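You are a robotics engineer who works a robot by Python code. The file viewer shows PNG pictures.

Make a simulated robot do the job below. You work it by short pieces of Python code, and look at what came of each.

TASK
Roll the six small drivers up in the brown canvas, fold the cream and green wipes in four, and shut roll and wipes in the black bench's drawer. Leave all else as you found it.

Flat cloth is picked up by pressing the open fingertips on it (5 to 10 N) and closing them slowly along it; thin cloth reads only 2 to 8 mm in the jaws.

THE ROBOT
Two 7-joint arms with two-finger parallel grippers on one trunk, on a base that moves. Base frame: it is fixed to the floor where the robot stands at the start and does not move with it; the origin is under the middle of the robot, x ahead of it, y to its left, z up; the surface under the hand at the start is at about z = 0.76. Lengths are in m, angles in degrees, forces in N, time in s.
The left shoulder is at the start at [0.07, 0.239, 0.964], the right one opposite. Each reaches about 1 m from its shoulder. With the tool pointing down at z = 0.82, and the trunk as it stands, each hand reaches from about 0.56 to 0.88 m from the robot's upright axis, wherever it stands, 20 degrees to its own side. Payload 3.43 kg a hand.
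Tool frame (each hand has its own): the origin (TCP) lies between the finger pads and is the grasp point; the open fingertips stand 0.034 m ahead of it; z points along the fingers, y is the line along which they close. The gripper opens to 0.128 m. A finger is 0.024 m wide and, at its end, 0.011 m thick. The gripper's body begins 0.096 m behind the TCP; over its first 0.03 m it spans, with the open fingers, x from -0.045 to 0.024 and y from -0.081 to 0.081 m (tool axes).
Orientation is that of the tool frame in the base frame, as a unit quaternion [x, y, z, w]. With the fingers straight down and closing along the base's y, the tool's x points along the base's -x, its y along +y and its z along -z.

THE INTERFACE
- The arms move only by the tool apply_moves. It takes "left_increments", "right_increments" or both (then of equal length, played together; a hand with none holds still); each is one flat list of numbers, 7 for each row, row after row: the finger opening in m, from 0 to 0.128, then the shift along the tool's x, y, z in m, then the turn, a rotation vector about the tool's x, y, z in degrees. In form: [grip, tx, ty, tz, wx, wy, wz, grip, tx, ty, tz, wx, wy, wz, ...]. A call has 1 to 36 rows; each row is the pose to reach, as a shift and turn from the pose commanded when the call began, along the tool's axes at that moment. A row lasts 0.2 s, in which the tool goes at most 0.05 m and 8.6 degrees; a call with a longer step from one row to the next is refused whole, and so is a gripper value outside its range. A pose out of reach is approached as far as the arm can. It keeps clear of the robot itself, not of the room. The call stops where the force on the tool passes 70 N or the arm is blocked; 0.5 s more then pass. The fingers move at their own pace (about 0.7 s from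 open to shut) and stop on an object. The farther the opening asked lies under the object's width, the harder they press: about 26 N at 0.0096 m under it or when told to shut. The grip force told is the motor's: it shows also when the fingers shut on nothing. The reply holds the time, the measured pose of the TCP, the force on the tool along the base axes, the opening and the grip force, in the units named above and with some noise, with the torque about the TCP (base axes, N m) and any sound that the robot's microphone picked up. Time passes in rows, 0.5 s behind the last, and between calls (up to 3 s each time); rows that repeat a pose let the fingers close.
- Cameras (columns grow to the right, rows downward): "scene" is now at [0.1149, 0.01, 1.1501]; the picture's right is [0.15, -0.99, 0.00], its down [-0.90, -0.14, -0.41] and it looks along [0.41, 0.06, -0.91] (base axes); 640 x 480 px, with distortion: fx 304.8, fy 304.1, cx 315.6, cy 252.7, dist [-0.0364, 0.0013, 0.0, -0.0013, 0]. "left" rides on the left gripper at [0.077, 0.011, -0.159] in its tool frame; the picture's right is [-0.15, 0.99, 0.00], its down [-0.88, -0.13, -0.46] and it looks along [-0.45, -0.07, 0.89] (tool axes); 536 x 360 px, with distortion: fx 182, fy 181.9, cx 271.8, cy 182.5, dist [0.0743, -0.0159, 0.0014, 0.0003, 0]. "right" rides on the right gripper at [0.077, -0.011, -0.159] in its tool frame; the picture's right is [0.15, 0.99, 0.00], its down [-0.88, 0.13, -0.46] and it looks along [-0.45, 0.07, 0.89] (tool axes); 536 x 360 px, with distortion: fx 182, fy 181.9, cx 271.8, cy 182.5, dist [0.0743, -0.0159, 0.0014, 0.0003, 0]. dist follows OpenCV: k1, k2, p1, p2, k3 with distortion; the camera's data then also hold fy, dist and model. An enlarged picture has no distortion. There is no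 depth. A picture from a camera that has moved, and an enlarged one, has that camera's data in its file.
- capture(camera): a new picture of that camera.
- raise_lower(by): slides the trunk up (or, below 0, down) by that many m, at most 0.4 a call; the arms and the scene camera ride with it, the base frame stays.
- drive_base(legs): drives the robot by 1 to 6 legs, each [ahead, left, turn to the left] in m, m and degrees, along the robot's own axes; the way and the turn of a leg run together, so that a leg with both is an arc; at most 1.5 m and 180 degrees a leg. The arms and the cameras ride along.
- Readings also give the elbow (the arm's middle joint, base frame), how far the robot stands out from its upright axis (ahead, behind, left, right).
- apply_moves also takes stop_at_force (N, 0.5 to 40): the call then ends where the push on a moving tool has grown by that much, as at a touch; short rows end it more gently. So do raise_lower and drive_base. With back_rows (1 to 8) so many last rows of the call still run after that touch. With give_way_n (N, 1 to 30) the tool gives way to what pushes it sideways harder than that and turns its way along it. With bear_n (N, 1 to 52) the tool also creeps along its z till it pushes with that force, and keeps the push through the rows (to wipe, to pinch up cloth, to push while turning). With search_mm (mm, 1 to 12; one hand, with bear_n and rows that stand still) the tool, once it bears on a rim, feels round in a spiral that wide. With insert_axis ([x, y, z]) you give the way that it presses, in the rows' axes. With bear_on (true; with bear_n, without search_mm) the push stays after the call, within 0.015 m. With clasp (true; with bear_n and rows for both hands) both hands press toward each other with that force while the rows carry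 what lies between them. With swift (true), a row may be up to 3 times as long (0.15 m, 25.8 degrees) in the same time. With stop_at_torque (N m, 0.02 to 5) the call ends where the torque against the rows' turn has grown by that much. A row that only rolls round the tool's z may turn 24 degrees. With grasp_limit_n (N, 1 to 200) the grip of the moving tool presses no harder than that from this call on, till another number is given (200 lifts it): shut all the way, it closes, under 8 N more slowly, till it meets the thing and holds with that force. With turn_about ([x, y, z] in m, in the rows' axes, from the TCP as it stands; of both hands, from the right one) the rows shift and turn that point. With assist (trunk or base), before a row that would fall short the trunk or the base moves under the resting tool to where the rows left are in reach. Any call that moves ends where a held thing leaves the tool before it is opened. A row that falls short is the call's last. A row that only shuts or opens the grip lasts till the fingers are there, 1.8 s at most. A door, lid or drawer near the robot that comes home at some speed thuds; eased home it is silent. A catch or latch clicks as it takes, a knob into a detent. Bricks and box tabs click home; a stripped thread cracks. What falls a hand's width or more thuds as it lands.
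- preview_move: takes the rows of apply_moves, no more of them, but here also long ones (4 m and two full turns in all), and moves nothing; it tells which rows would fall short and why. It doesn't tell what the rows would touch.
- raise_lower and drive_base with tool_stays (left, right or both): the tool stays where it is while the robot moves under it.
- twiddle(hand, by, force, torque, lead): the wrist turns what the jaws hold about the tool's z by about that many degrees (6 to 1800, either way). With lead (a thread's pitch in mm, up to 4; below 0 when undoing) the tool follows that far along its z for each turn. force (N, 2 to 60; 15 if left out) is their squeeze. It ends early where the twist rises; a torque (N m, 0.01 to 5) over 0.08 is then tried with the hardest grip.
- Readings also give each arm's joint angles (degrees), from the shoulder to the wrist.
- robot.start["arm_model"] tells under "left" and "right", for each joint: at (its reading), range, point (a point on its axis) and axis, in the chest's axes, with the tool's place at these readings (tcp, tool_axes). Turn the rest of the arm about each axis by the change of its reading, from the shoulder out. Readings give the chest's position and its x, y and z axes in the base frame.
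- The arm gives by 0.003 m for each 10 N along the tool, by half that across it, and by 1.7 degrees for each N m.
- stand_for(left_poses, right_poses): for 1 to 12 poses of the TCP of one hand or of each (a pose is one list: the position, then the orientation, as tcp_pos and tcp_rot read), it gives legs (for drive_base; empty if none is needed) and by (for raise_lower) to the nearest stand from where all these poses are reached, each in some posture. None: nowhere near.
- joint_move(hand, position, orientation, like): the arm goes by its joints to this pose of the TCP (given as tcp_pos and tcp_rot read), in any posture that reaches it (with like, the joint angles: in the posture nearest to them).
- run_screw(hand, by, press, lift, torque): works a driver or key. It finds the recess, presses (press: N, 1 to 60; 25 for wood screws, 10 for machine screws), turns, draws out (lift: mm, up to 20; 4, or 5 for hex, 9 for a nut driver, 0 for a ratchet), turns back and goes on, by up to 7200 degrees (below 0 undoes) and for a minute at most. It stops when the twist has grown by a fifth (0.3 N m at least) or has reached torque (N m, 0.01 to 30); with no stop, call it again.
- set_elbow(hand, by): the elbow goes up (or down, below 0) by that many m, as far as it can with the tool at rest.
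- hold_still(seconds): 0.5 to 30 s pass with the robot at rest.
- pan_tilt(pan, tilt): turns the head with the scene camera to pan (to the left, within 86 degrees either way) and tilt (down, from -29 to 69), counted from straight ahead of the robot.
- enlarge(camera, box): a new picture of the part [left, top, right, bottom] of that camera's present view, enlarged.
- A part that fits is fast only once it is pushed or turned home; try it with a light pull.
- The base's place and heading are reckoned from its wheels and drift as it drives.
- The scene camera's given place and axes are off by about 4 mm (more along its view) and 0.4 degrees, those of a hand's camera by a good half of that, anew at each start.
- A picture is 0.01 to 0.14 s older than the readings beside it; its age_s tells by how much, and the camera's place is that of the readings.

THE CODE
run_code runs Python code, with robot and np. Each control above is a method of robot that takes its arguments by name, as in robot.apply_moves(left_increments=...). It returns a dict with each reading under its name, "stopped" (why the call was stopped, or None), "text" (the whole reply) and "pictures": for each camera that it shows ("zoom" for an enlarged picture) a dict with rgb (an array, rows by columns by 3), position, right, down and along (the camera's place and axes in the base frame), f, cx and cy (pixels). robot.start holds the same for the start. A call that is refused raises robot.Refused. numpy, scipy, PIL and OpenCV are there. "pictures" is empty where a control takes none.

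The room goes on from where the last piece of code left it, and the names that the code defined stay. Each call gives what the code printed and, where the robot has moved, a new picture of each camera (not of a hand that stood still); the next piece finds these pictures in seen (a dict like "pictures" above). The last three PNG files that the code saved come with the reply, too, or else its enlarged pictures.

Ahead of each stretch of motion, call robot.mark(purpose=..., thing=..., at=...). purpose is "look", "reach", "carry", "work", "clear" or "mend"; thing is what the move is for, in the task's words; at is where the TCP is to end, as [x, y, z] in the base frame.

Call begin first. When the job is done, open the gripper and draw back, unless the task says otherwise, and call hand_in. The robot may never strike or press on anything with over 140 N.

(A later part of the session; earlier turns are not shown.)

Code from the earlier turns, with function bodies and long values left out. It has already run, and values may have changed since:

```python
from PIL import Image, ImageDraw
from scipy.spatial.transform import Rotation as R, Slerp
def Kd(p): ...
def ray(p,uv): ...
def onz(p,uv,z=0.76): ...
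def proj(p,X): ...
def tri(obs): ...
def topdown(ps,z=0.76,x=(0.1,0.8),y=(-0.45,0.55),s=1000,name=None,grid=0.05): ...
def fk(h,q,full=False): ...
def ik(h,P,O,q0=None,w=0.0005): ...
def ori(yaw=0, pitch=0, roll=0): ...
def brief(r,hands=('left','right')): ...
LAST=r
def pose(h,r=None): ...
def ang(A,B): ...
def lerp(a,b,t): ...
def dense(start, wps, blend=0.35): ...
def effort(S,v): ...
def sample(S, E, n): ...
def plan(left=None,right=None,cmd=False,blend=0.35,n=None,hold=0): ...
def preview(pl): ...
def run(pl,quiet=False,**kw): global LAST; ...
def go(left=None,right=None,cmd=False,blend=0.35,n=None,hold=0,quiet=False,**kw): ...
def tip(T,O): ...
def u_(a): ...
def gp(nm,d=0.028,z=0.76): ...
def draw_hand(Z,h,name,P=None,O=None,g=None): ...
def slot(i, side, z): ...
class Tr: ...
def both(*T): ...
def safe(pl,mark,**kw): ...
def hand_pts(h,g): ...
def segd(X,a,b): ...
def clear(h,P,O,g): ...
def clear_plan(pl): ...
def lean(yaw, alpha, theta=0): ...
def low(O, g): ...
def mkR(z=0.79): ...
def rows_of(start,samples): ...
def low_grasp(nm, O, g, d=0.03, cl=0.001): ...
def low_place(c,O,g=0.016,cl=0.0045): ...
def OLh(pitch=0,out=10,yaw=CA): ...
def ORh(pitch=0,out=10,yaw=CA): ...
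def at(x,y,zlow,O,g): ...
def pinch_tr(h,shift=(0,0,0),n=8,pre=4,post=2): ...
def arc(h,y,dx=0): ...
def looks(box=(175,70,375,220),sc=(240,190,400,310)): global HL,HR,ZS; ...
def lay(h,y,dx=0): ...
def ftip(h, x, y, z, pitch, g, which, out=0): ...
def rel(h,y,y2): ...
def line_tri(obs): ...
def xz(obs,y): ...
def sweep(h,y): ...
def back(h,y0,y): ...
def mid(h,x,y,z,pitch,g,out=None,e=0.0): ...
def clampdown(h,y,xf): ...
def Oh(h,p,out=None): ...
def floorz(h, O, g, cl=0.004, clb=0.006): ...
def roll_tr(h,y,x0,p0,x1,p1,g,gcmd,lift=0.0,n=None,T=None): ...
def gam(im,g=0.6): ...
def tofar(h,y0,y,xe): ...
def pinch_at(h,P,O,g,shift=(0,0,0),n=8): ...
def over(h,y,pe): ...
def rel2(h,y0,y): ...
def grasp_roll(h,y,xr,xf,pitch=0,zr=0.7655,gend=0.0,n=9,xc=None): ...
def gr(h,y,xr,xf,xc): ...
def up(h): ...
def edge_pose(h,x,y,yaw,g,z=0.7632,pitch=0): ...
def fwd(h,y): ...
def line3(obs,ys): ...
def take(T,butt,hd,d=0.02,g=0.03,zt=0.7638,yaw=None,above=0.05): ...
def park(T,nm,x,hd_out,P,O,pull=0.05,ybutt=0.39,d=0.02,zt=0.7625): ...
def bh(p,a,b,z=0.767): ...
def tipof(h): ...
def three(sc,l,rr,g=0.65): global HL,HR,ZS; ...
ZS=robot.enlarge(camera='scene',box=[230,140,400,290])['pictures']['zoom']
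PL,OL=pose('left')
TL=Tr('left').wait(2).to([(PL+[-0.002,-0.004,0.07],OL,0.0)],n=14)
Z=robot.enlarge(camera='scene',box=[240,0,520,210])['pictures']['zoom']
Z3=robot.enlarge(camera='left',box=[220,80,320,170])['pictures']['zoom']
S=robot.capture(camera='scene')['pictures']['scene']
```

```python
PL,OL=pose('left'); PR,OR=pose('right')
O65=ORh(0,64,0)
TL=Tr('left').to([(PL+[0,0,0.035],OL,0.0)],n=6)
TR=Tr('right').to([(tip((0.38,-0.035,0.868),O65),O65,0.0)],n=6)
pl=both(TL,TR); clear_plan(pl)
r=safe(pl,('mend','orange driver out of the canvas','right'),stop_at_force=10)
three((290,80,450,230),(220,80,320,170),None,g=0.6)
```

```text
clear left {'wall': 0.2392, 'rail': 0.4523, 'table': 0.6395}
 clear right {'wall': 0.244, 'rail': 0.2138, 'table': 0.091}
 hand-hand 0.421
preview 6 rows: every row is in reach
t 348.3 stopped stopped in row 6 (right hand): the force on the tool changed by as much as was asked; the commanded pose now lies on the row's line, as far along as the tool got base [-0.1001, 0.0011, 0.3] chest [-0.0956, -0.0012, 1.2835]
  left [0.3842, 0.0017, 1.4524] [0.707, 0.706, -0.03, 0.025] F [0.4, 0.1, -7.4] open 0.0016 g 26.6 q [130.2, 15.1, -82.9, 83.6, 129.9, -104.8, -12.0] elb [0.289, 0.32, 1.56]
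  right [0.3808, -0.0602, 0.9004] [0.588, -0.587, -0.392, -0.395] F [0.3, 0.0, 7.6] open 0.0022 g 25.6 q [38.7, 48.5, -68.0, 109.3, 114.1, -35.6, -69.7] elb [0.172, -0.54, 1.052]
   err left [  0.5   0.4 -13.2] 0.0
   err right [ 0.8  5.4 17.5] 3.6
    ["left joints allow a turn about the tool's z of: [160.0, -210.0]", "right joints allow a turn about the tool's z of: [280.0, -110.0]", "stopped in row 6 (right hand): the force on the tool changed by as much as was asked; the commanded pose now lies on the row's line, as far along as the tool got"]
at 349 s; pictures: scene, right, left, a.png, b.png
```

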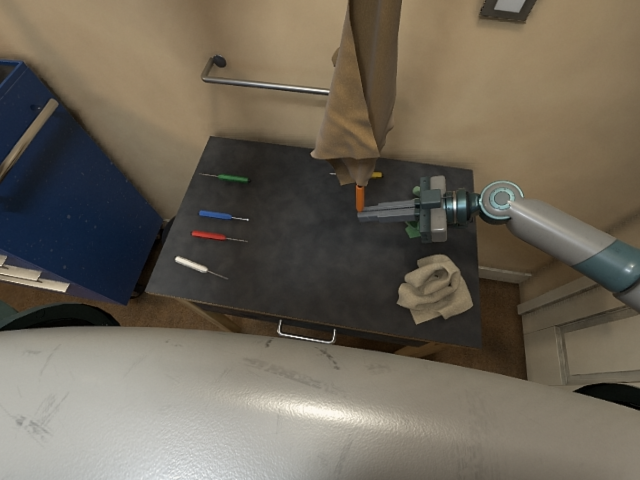

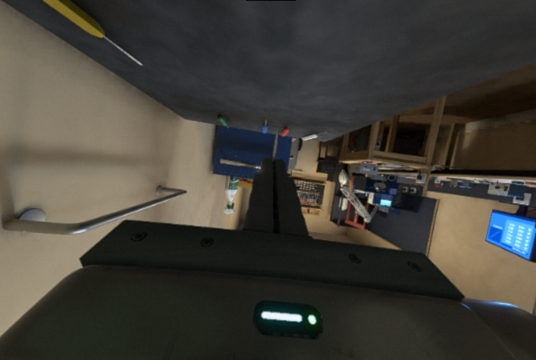

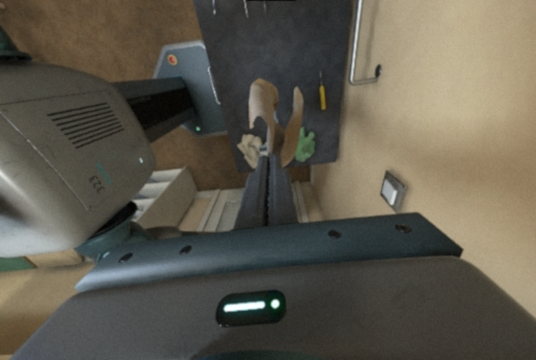

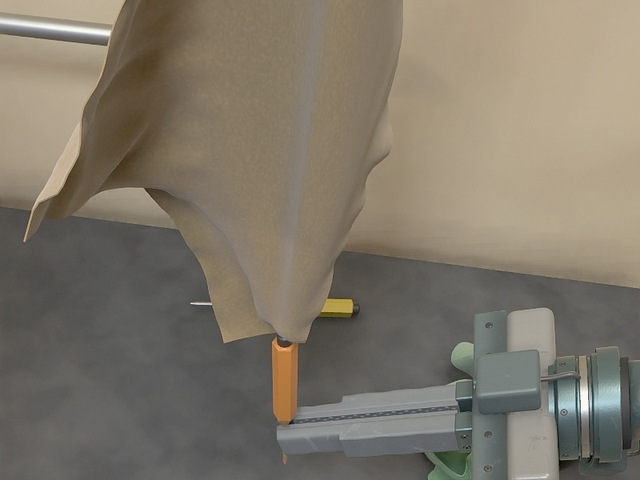

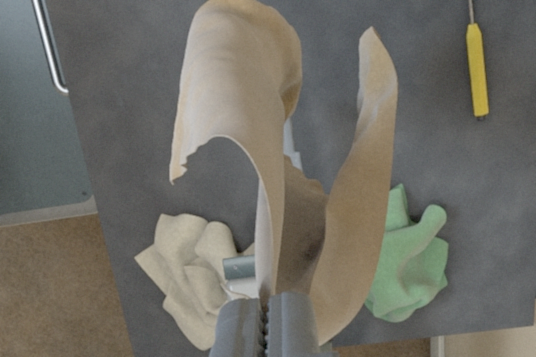

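```python
Z=robot.enlarge(camera='scene',box=[340,165,385,200])['pictures']['zoom']; Image.fromarray(gam(Z['rgb'],0.6)).save('a.png')
```

```text
at 352 s; pictures: a.png
```

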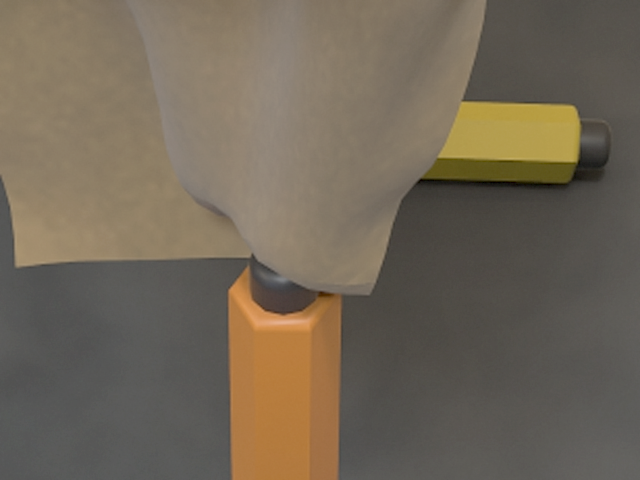

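```python
PL,OL=pose('left'); PR,OR=pose('right')
TL=Tr('left').to([(PL+[0,0,0.03],OL,0.0)],n=8)
TR=Tr('right').to([(tip((0.38,-0.035,0.868),O65),O65,0.0)],n=8)
pl=both(TL,TR)
r=safe(pl,('mend','orange driver out of the canvas','right'),stop_at_force=14)
three((290,80,450,230),(220,80,320,170),None,g=0.6)
```

```text
preview 8 rows: every row is in reach
t 356.8 stopped None base [-0.1001, 0.0011, 0.3] chest [-0.0958, -0.0013, 1.2835]
  left [0.3835, 0.0019, 1.4844] [0.707, 0.706, -0.031, 0.027] F [-0.8, -0.3, -0.5] open 0.0016 g 26.1 q [132.0, 13.6, -81.6, 78.2, 130.6, -108.5, -13.6] elb [0.281, 0.309, 1.571]
  right [0.3797, -0.0654, 0.8803] [0.602, -0.6, -0.374, -0.372] F [0.0, -0.1, 0.8] open 0.0022 g 26.3 q [40.1, 48.5, -70.6, 108.7, 109.5, -35.9, -66.1] elb [0.177, -0.54, 1.056]
   err left [-0.7  0.2  2. ] 0.3
   err right [-0.3  0.2 -2.6] 0.4
    ["left joints allow a turn about the tool's z of: [160.0, -210.0]", "right joints allow a turn about the tool's z of: [280.0, -110.0]"]
at 357 s; pictures: scene, right, left, a.png, b.png
```

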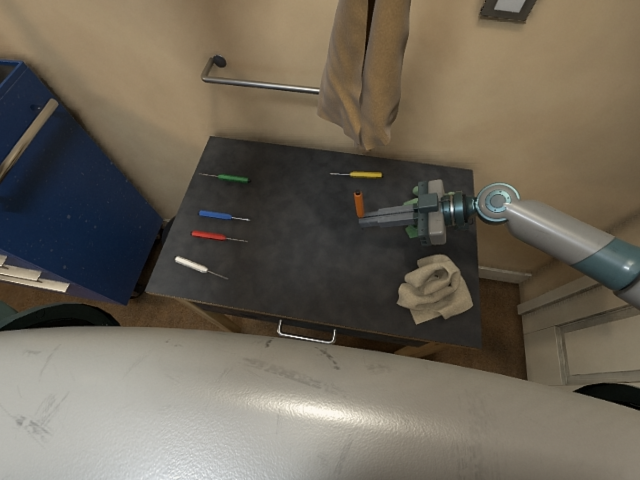

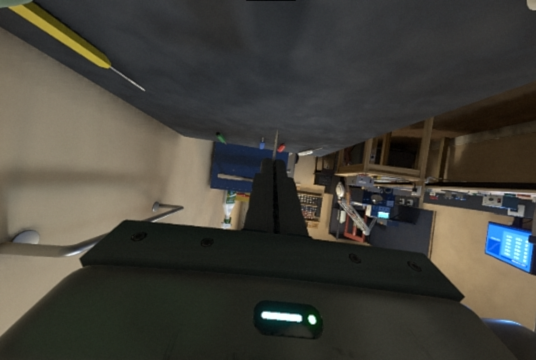

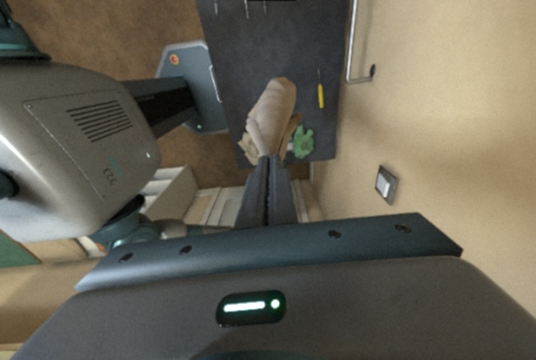

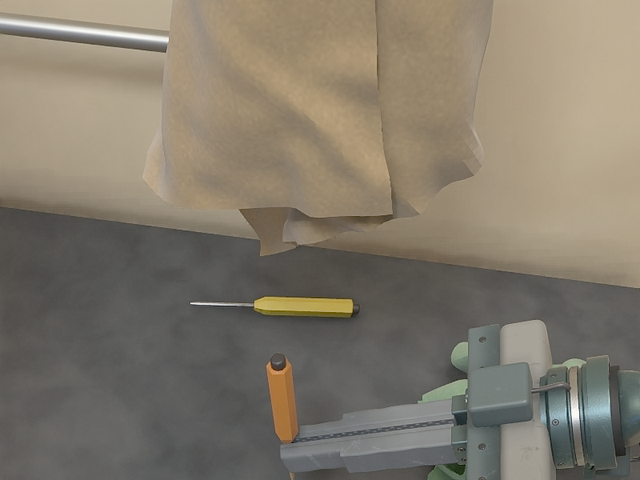

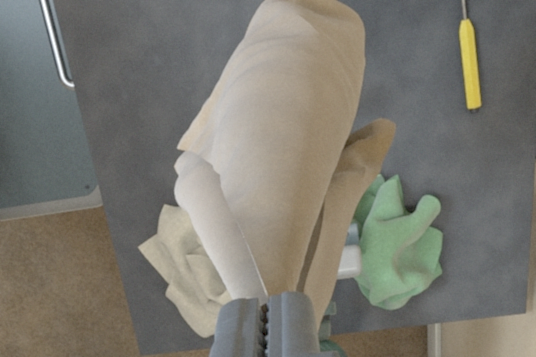

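```python
def onx(p,uv,x):
    d=ray(p,[uv])[0]; return p['position']+d*(x-p['position'][0])/d[0]
PR,OR=pose('right')
cap=onx(ZS,(278,360),0.378); fr=onx(ZS,(288,440),0.378)
print(cap,fr,np.linalg.norm(cap-fr)); ct=OR.T@(cap-PR); ft=OR.T@(fr-PR); print(ct,ft,(ct-ft)/np.linalg.norm(ct-ft))
HR=robot.enlarge(camera='right',box=[230,115,320,175])['pictures']['zoom']; Image.fromarray(gam(HR['rgb'],0.5)).save('c.png')
ZS2=robot.enlarge(camera='scene',box=[260,0,470,160])['pictures']['zoom']; Image.fromarray(gam(ZS2['rgb'],0.6)).save('a.png')
HL=robot.enlarge(camera='left',box=[210,65,330,175])['pictures']['zoom']; Image.fromarray(gam(HL['rgb'],0.6)).save('b.png')
```

```text
[ 0.378  -0.0182  0.9765] [ 0.378  -0.0369  0.8846] 0.09376089589381763
[-0.1071  0.0016 -0.0004] [-0.0165  0.0016  0.0237] [-0.9666  0.0001 -0.2563]
at 361 s; pictures: c.png, a.png, b.png
```

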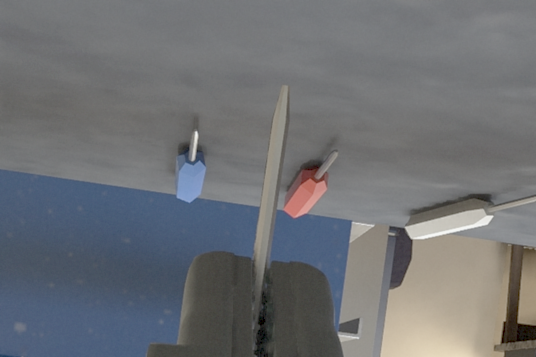

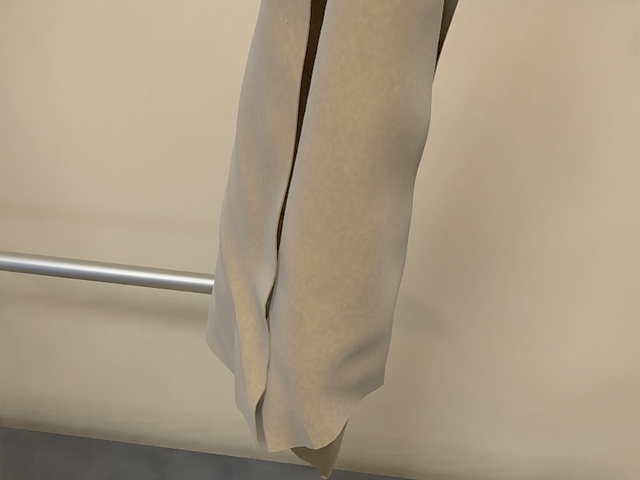

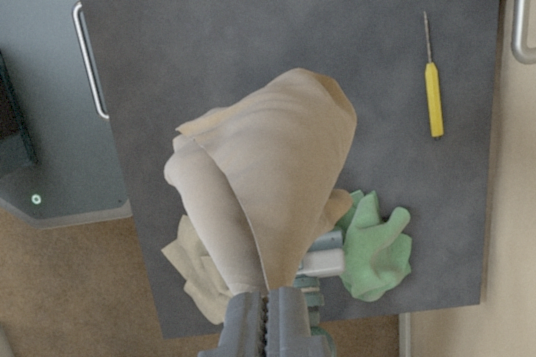

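```python
Opk=lean(0,-14.85); print(Opk@np.array([-0.9666,0,-0.2563]))
sh=np.array([0,0,0.028])
Ppk=np.array([0.35,-0.122,0.7706])-Opk@sh
print(Ppk, Ppk[2]+0.034*Opk[2,2]-low(Opk,0.002))
Om=lean(50,25)
TR=Tr('right').to([(np.array([0.365,-0.11,0.89]),Om,0.0),(Ppk+[0,0,0.04],Opk,0.0),(Ppk,Opk,0.0,0.4)])
n=len(TR.sm)
PL,OL=pose('left')
TL=Tr('left').to([(np.array([0.385,0.10,1.45]),OL,0.0),(np.array([0.39,0.13,1.30]),OL,0.0)],n=n)
pl=both(TL,TR); print(n); preview(pl); clear_plan(pl)
```

```text
[1. 0. 0.]
[ 0.3572 -0.122   0.7977] 0.7617249269103025
18
preview 18 rows: every row is in reach
 clear left {'wall': 0.2331, 'rail': 0.3382, 'table': 0.5051}
 clear right {'wall': 0.2143, 'rail': 0.1792, 'table': 0.0017}
 hand-hand 0.267
at 363 s; pictures: scene
```

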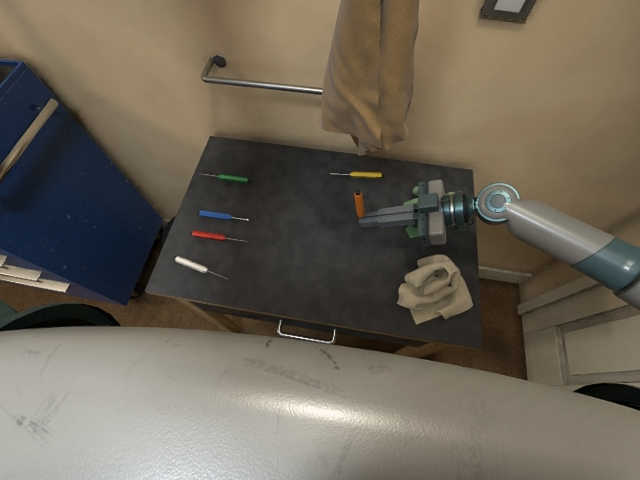

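```python
r=safe(pl,('mend','orange driver set down','right'))
if r and not r['stopped']:
    O60=ORh(0,60,0)
    TR=Tr('right').to([(Ppk,Opk,0.014)],n=2).to([(Ppk+[0,0,0.05],Opk,0.02),(tip((0.385,-0.10,0.93),lean(60,30)),lean(60,30),0.035),(tip((0.39,-0.05,0.99),O60),O60,0.04)])
    pl=both(TR); clear_plan(pl)
    r=safe(pl,('mend','second corner of the canvas','right'))
three((200,20,410,240),(210,65,330,175),(180,90,360,230),g=0.6)
```

```text
preview 18 rows: every row is in reach
t 367.5 stopped None base [-0.1001, 0.0011, 0.3] chest [-0.0956, 0.0002, 1.2833]
  left [0.3902, 0.1307, 1.2997] [0.707, 0.706, -0.031, 0.027] F [0.3, 0.4, 0.1] open 0.0016 g 25.6 q [122.0, 35.9, -91.0, 110.4, 122.0, -92.9, -13.8] elb [0.279, 0.465, 1.477]
  right [0.3568, -0.1204, 0.7983] [0.0, 0.992, 0.0, -0.13] F [-4.6, 5.5, 5.4] open 0.0022 g 25.7 q [48.0, 29.7, -73.0, 104.4, 67.8, -98.1, 69.6] elb [0.265, -0.424, 1.031]
   err left [ 0.2  0.7 -0.3] 0.0
   err right [-0.4  1.6  0.6] 0.1
    ["left joints allow a turn about the tool's z of: [170.0, -220.0]", "right joints allow a turn about the tool's z of: [110.0, -240.0]"]
 clear right {'wall': 0.2143, 'rail': 0.1788, 'table': 0.0017}
preview 19 rows: every row is in reach
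t 372.1 stopped None base [-0.1001, 0.0011, 0.3] chest [-0.0957, -0.0007, 1.2835]
  right [0.3904, -0.0811, 1.006] [-0.611, 0.613, 0.354, 0.355] F [0.3, -0.5, 0.5] open 0.0389 g 0.0 q [48.7, 52.8, -62.9, 119.9, 102.9, -45.0, -44.1] elb [0.193, -0.563, 1.109]
   err right [ 0.4 -1.7 -1. ] 0.2
    ["right joints allow a turn about the tool's z of: [260.0, -130.0]"]
at 372 s; pictures: scene, right, left, a.png, b.png, c.png
```

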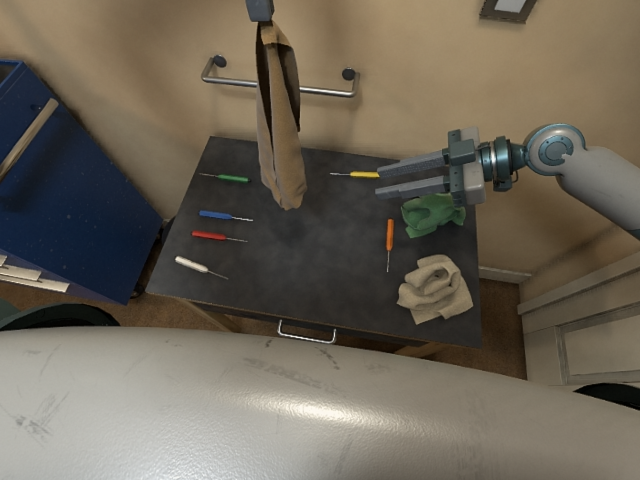

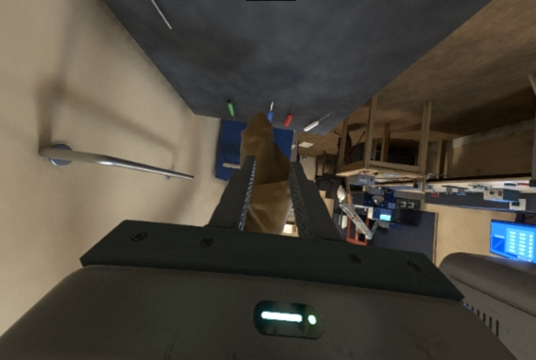

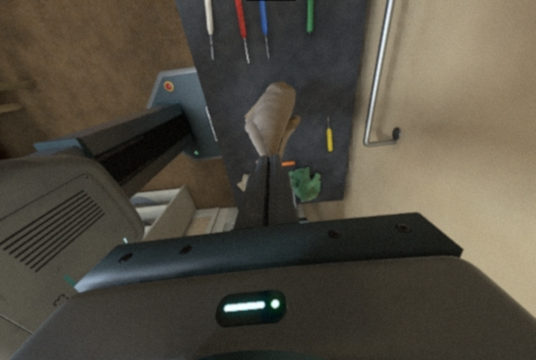

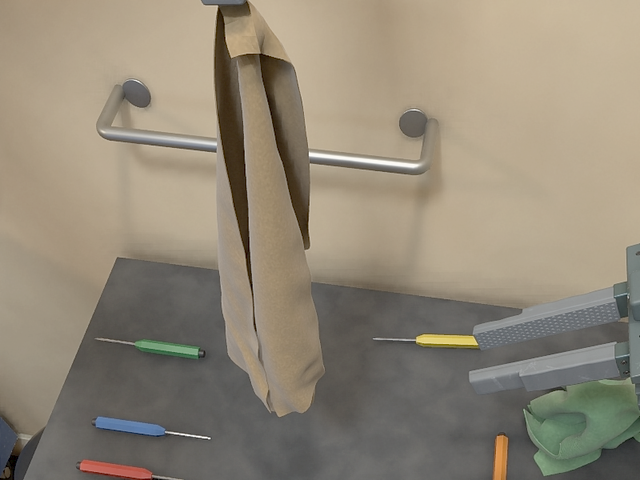

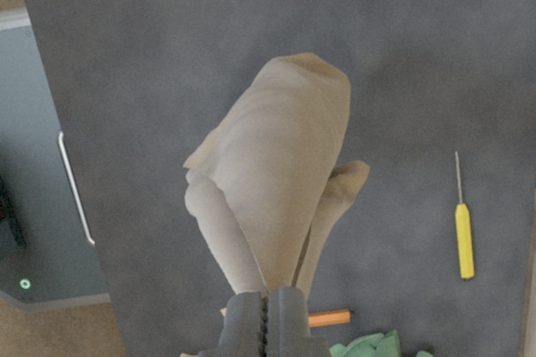

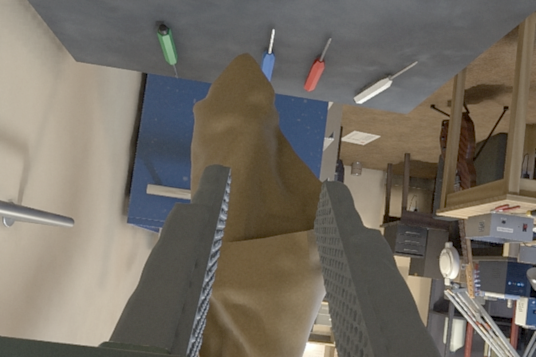

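```python
ZA=robot.enlarge(camera='scene',box=[225,10,345,110])['pictures']['zoom']
ZB=robot.enlarge(camera='scene',box=[225,115,345,215])['pictures']['zoom']
Image.fromarray(np.vstack([gam(ZA['rgb'],0.55),gam(ZB['rgb'],0.55)])).save('a.png')
HL=robot.enlarge(camera='left',box=[230,75,320,160])['pictures']['zoom']; Image.fromarray(gam(HL['rgb'],0.6)).resize((1072,714),Image.LANCZOS).save('b.png')
HR=robot.enlarge(camera='right',box=[190,105,350,240])['pictures']['zoom']; Image.fromarray(gam(HR['rgb'],0.5)).resize((1072,714),Image.LANCZOS).save('c.png')
```

```text
at 372 s; pictures: a.png, b.png, c.png
```

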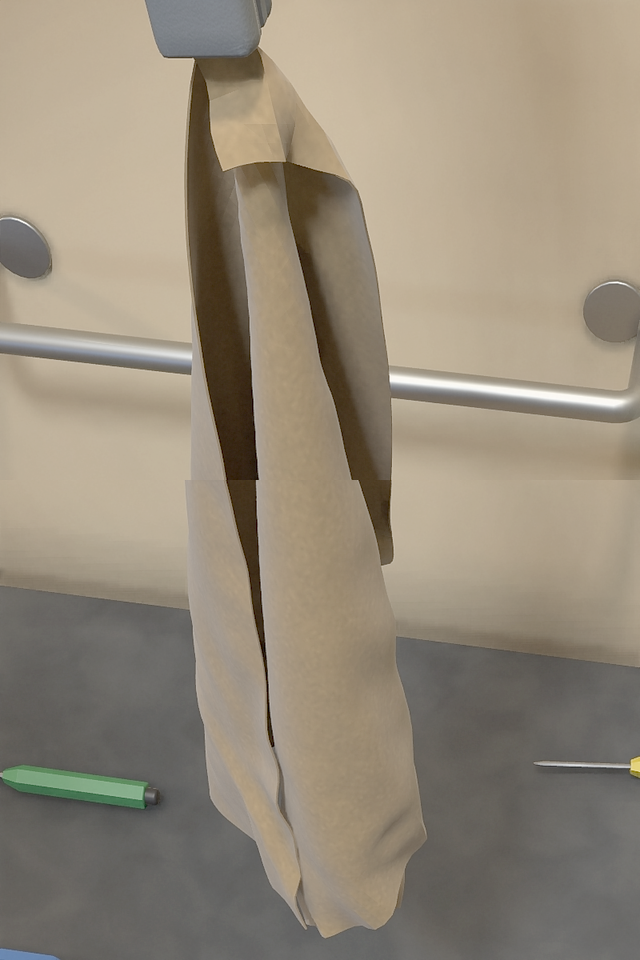

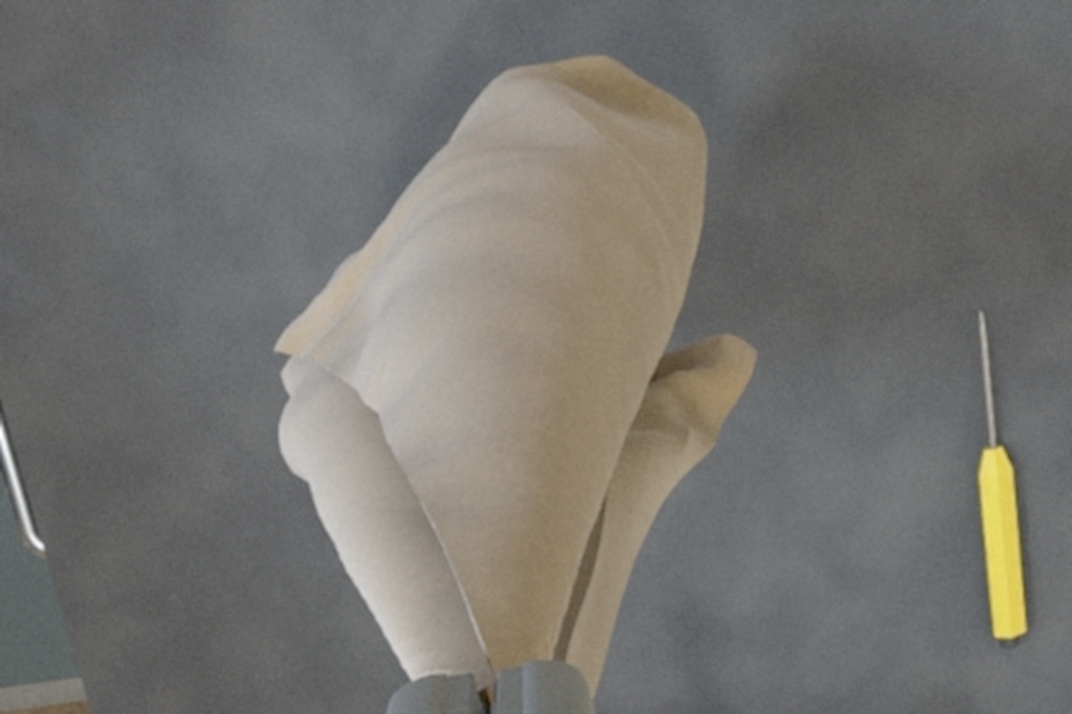

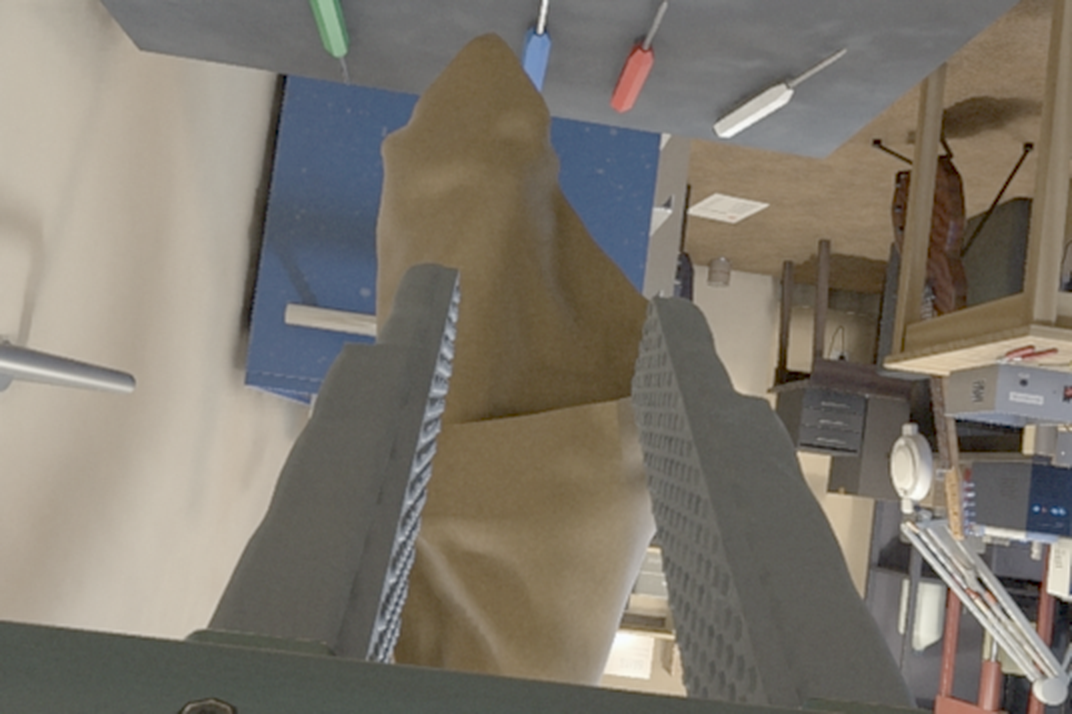

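```python
for nm,a,b in [('B',(390,83),(755,352)),('B2',(390,83),(722,335)),('B3',(390,83),(716,442)),('C',(305,447),(277,350))]:
    print(nm,tri([(ZB,a),(HL,(b[0]/2,b[1]/2))]))
print('D',tri([(ZB,(380,447)),(HR,(245,17))]))
print('A',tri([(ZA,(222,170)),(ZA,(222,170))]) if 0 else onx(ZA,(222,170),0.375),tipof('left'))
Z=robot.enlarge(camera='scene',box=[270,95,330,140])['pictures']['zoom']; Image.fromarray(gam(Z['rgb'],0.5)).save('a.png')
Z2=robot.enlarge(camera='left',box=[275,105,315,135])['pictures']['zoom']; Image.fromarray(gam(Z2['rgb'],0.6)).save('b.png')
```

```text
B (array([0.4576, 0.1137, 1.0316]), array([0.0042, 0.0042]))
B2 (array([0.4508, 0.1163, 1.0356]), array([0.0084, 0.0084]))
B3 (array([0.4407, 0.104 , 1.0527]), array([0.002, 0.002]))
C (array([0.3228, 0.1241, 0.9687]), array([0., 0.]))
D (array([0.4109, 0.1163, 0.8501]), array([0.0082, 0.0082]))
A [0.375  0.1281 1.247 ] [0.3901 0.1269 1.2661]
at 372 s; pictures: a.png, b.png
```

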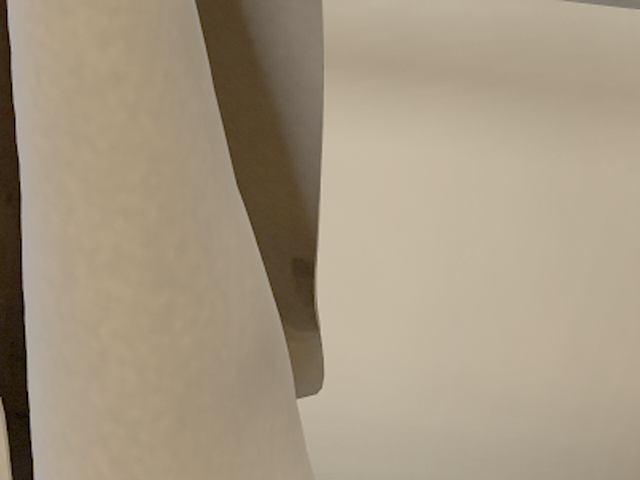

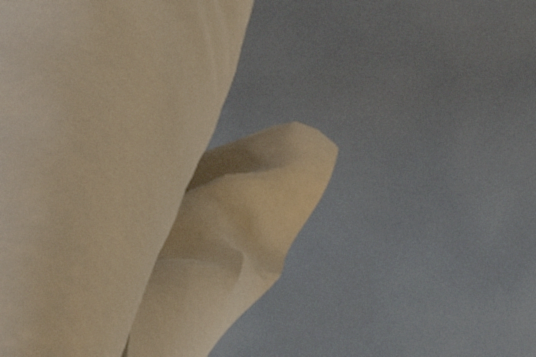

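```python
O80=ORh(0,80,0)
TR=Tr('right').to([(tip((0.452,0.05,1.045),O80),O80,0.036)])
pl=both(TR); clear_plan(pl)
r=safe(pl,('mend','second corner of the canvas','right'))
three((260,70,380,160),(255,90,335,150),(210,120,330,230),g=0.55)
```

```text
clear right {'wall': 0.172, 'rail': 0.1322, 'table': 0.2067}
preview 3 rows: every row is in reach
t 373.5 stopped None base [-0.1001, 0.0011, 0.3] chest [-0.0955, -0.0005, 1.2831]
  right [0.4516, 0.0169, 1.0507] [0.542, -0.542, -0.454, -0.454] F [-0.1, -0.4, -0.4] open 0.0359 g 0.1 q [44.6, 36.7, -55.4, 106.7, 115.5, -40.9, -58.1] elb [0.236, -0.474, 1.041]
   err right [-0.4  0.4 -0.2] 0.1
    ["right joints allow a turn about the tool's z of: [270.0, -120.0]"]
at 373 s; pictures: scene, right, a.png, b.png, c.png
```

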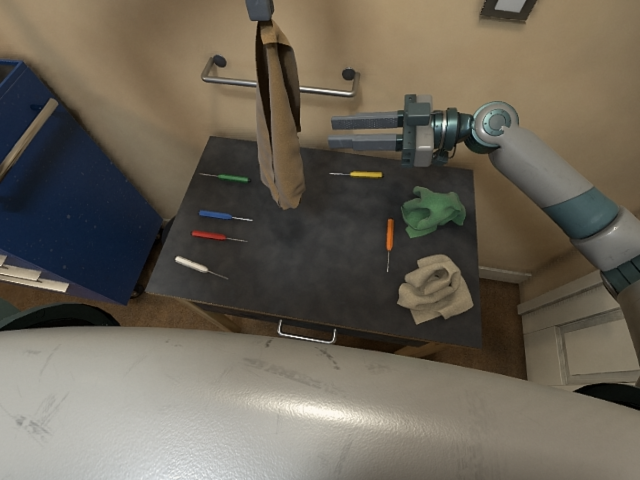

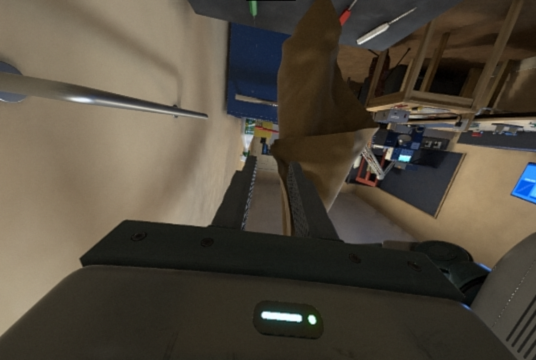

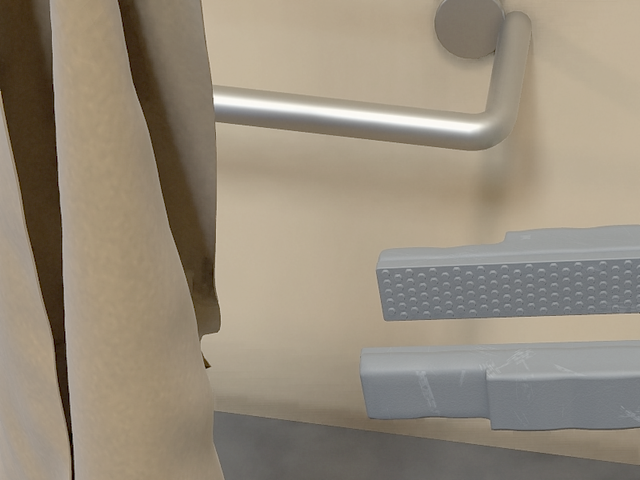

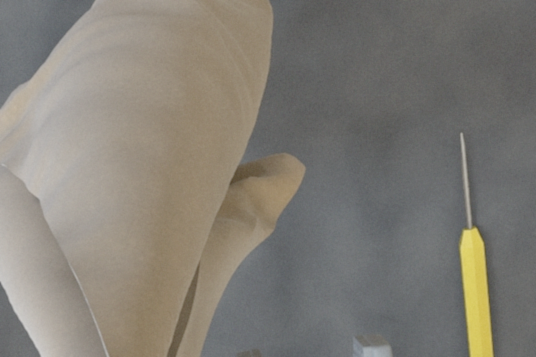

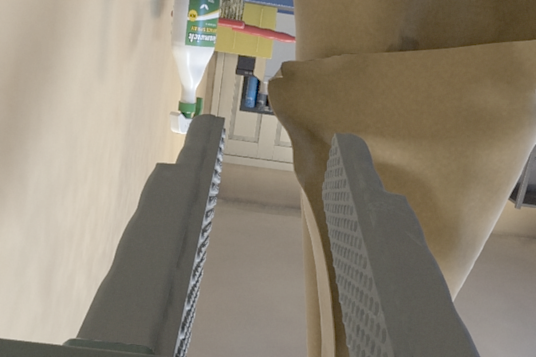

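```python
three((275,105,325,150),(278,105,313,135),(250,115,320,190),g=0.5)
Image.open('c.png').resize((1072,714),Image.LANCZOS).save('c.png')
```

```text
at 373 s; pictures: a.png, b.png, c.png
```

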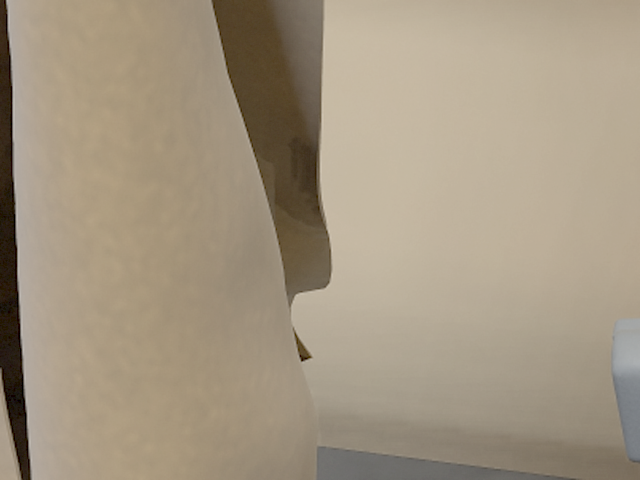

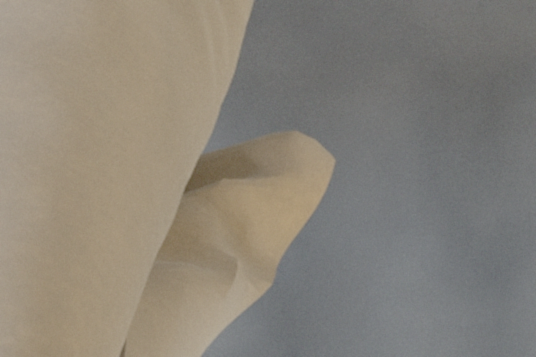

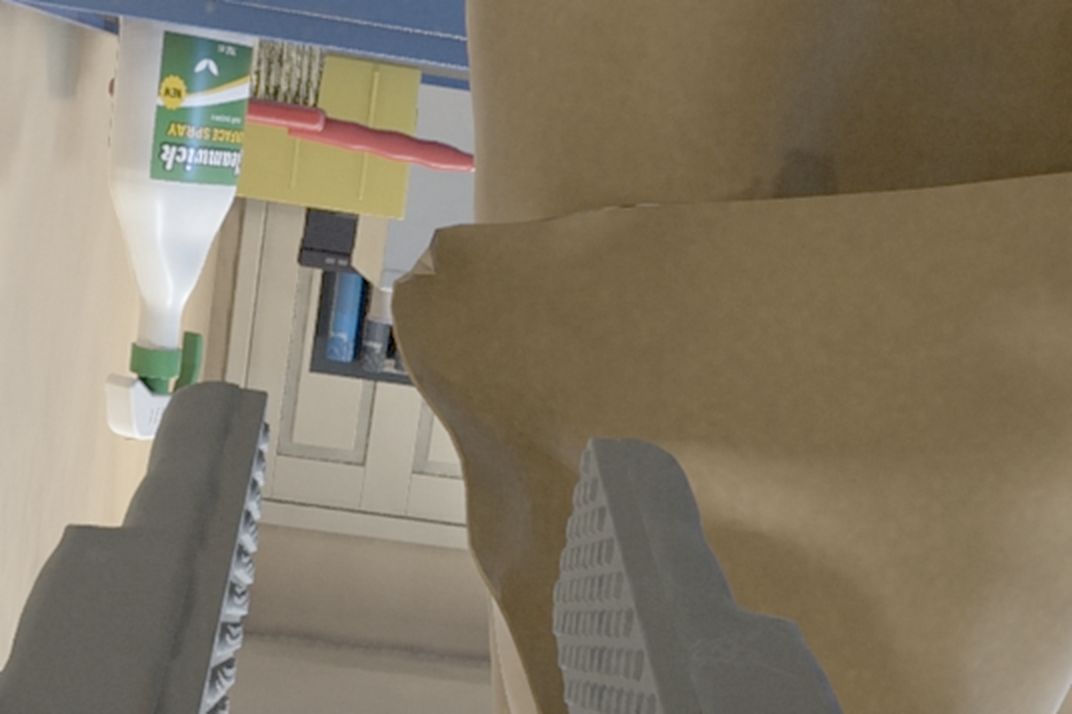

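```python
h=lambda a:(a[0]/2,a[1]/2)
print(tri([(ZS,(312,357)),(HR,h((435,230)))]))
print(tri([(ZS,(330,283)),(HR,h((435,230)))]))
print(tri([(ZS,(330,283)),(HR,h((395,285)))]))
print(tri([(ZS,(330,283)),(HR,h((395,285))),(HL,(334,160))]))
print(tri([(HR,h((395,285))),(HL,(334,160))]))
print(tri([(HR,h((435,230))),(HL,(334,160))]))
print(tri([(HR,h((435,230))),(HL,(295,131))]))
print(tri([(HR,h((470,545))),(HL,(272,283))]),tri([(HR,h((470,545))),(ZS,(318,190))]))
HR2=robot.capture(camera='right')['pictures']['right']
print(tri([(ZS,(312,357)),(HR2,(284,45))]))
for uv in [(312,357),(330,283),(318,190)]:
    d=ray(ZS,[uv])[0]; X=np.array([ZS['position']+d*t for t in np.linspace(0.5,0.7,5)]); print(uv,X.round(3).tolist(),proj(HR,X).round()*2)
```

```text
(array([0.4518, 0.1104, 1.0198]), array([0.0023, 0.0023]))
(array([0.4565, 0.1083, 1.0244]), array([0.0088, 0.0088]))
(array([0.4578, 0.1079, 1.0296]), array([0.0041, 0.0041]))
(array([0.4575, 0.1112, 1.0291]), array([0.0058, 0.0034, 0.0035]))
(array([0.4557, 0.1143, 1.0274]), array([0.001, 0.001]))
(array([0.4539, 0.1121, 1.0187]), array([0.0038, 0.0038]))
(array([0.4503, 0.1186, 1.0187]), array([0.0005, 0.0005]))
(array([0.4391, 0.1036, 1.0631]), array([0.0009, 0.0009])) (array([0.4409, 0.1056, 1.0666]), array([0.0041, 0.0041]))
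(array([0.4811, 0.1122, 0.9393]), array([0.039, 0.039]))
(312, 357) [[0.36, 0.089, 1.117], [0.395, 0.097, 1.081], [0.429, 0.105, 1.046], [0.464, 0.113, 1.011], [0.498, 0.121, 0.975]] [[ 918.  968.]
 [ 736.  710.]
 [ 546.  442.]
 [ 350.  164.]
 [ 146. -126.]]
(330, 283) [[0.368, 0.087, 1.124], [0.403, 0.095, 1.089], [0.438, 0.103, 1.055], [0.474, 0.111, 1.02], [0.509, 0.118, 0.985]] [[ 864. 1008.]
 [ 674.  754.]
 [ 480.  492.]
 [ 276.  218.]
 [  64.  -64.]]
(318, 190) [[0.376, 0.09, 1.133], [0.412, 0.098, 1.099], [0.448, 0.106, 1.066], [0.484, 0.114, 1.032], [0.52, 0.122, 0.998]] [[ 796. 1044.]
 [ 602.  800.]
 [ 404.  548.]
 [ 198.  288.]
 [ -16.   18.]]
at 373 s; pictures: none, as the robot has not moved
```

```python
PL,OL=pose('left'); Tp=tipof('left')
Rz=lambda a:R.from_euler('z',a,degrees=True).as_matrix()
OL2=Rz(-80)@OL
TL=Tr('left').to([(tip(Tp,OL2),OL2,0.0)],n=12).wait(4)
TR=Tr('right').to([(tip((0.392,0.005,1.04),O80),O80,0.036)],n=5)
pl=both(TL,TR); clear_plan(pl)
r=safe(pl,('mend','second corner of the canvas','right'))
three((260,90,380,190),(220,80,330,170),(210,100,330,200),g=0.55)
```

```text
clear left {'wall': 0.17, 'rail': 0.3351, 'table': 0.5053}
 clear right {'wall': 0.1806, 'rail': 0.1406, 'table': 0.2017}
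 hand-hand 0.222
preview 16 rows: every row is in reach
t 376.9 stopped None base [-0.1001, 0.0011, 0.3] chest [-0.0955, -0.0007, 1.2843]
  left [0.3928, 0.1269, 1.2999] [0.995, 0.087, -0.04, 0.0] F [-0.1, 0.7, -1.1] open 0.0016 g 26.2 q [114.6, 32.2, -82.5, 106.3, 121.0, -103.5, -90.6] elb [0.312, 0.441, 1.447]
  right [0.3925, -0.0281, 1.0461] [0.542, -0.542, -0.454, -0.454] F [0.0, 0.6, -0.3] open 0.0359 g 0.1 q [38.5, 45.6, -53.7, 117.0, 116.8, -38.3, -59.2] elb [0.184, -0.526, 1.047]
   err left [ 0.  -0.5 -0.3] 0.2
   err right [0.5 0.4 0.2] 0.1
    ["left joints allow a turn about the tool's z of: [80.0, -300.0]", "right joints allow a turn about the tool's z of: [270.0, -120.0]"]
at 377 s; pictures: scene, right, left, a.png, b.png, c.png
```

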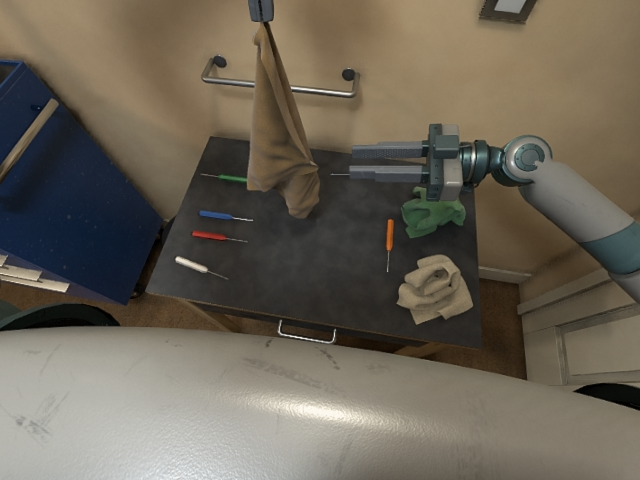

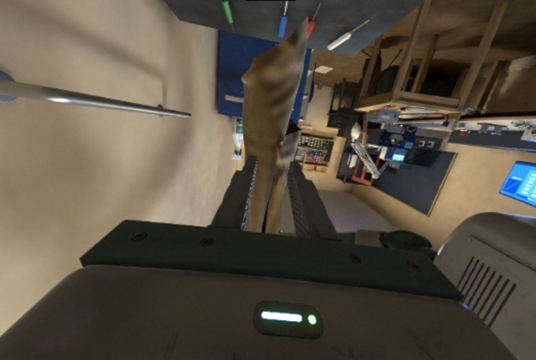

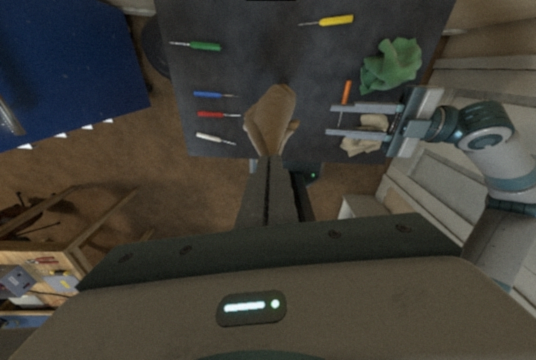

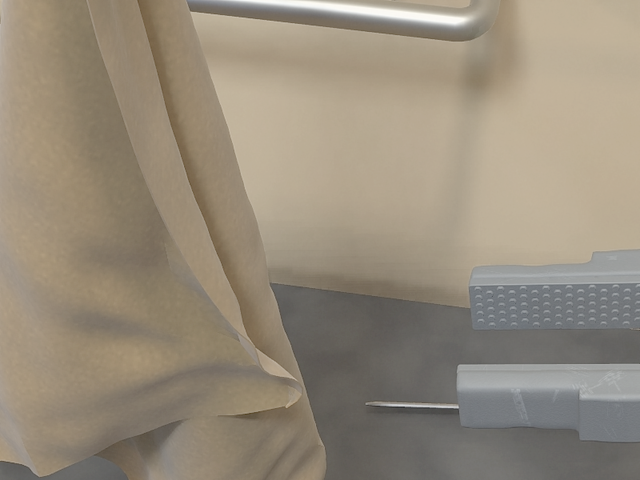

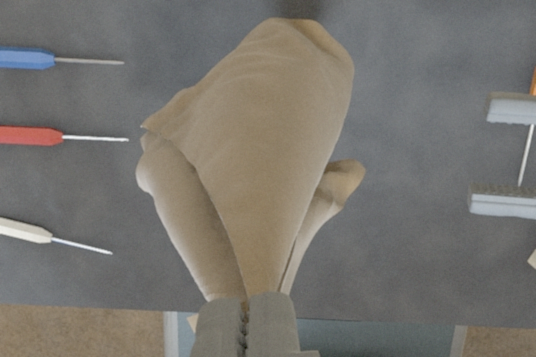

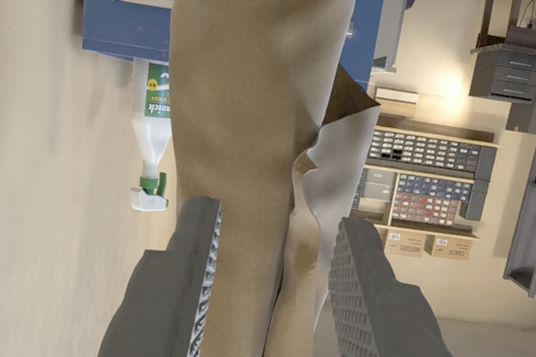

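```python
print(tri([(ZS,(303,392)),(HR,(293,167)),(HL,(365,168))]))
three((285,140,345,185),(270,100,330,150),(255,120,315,170),g=0.55)
```

```text
(array([0.382 , 0.0631, 1.0226]), array([0.0032, 0.004 , 0.0024]))
at 379 s; pictures: a.png, b.png, c.png
```

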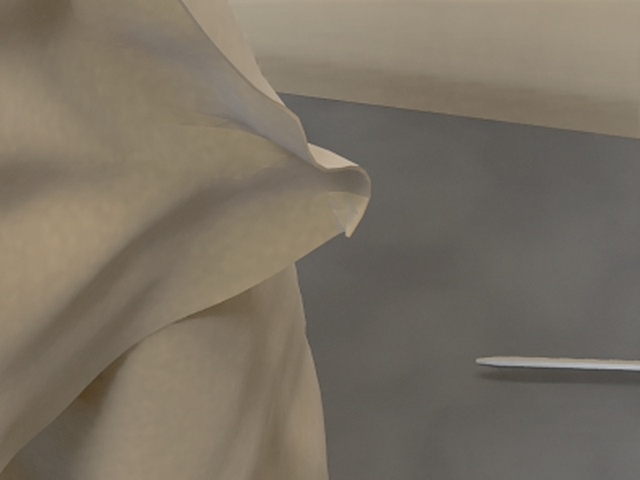

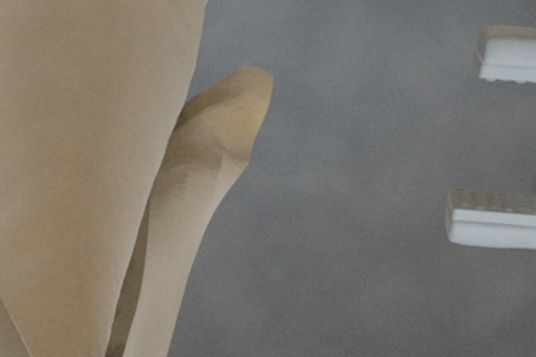

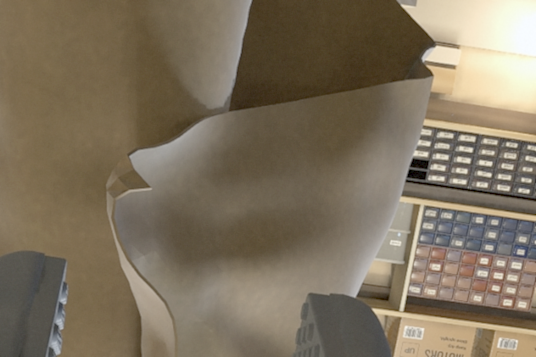

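```python
print(tri([(ZS,(371,180)),(HR,(107,187)),(HL,(274,75))]))
three((285,140,345,185),(270,100,330,150),(255,120,315,170),g=0.55)
```

```text
(array([0.4075, 0.0621, 1.0267]), array([0.0021, 0.002 , 0.0009]))
at 379 s; pictures: a.png, b.png, c.png
```

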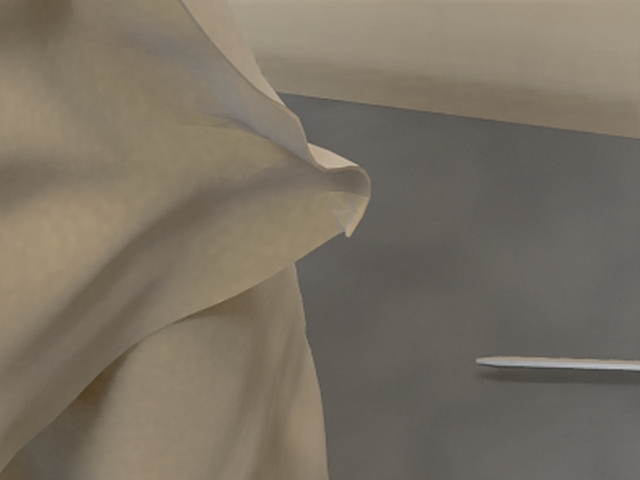

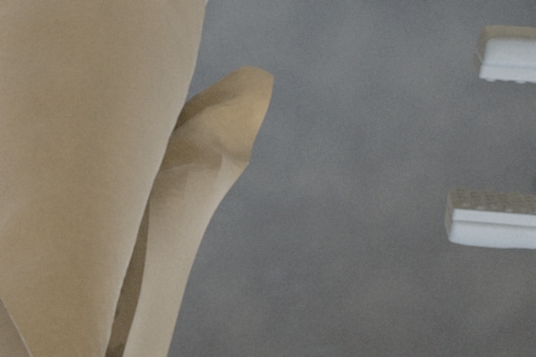

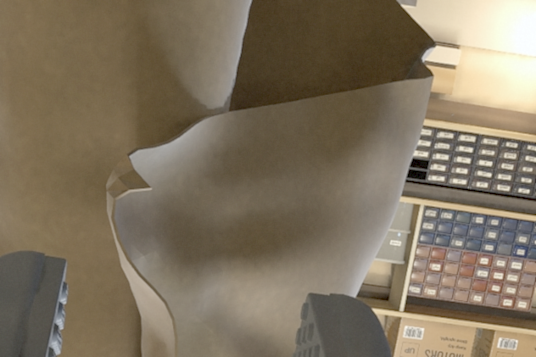

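```python
Ob=ORh(0,82,12); Pb=tip((0.4025,0.079,1.030),Ob)
TR=Tr('right').to([(Pb-0.04*Ob[:,2],Ob,0.034),(Pb,Ob,0.03,0.5)]).to([(Pb,Ob,0.0)],n=2).wait(2)
r=safe(both(TR),('mend','second corner of the canvas','right'),grasp_limit_n=14)
three((270,120,370,195),(250,90,340,160),(230,110,320,190),g=0.55)
```

```text
preview 9 rows: every row is in reach
t 381.9 stopped None base [-0.1001, 0.0011, 0.3] chest [-0.0951, -0.0002, 1.2841]
  right [0.4091, 0.0466, 1.0352] [0.586, -0.474, -0.512, -0.412] F [0.8, -0.4, 0.2] open 0.0 g 15.7 q [42.9, 31.6, -55.5, 103.0, 121.9, -50.8, -67.5] elb [0.242, -0.441, 1.019]
   err right [-0.4  0.5  0.5] 0.3
    ["right joints allow a turn about the tool's z of: [270.0, -110.0]"]
at 383 s; pictures: scene, right, a.png, b.png, c.png
```

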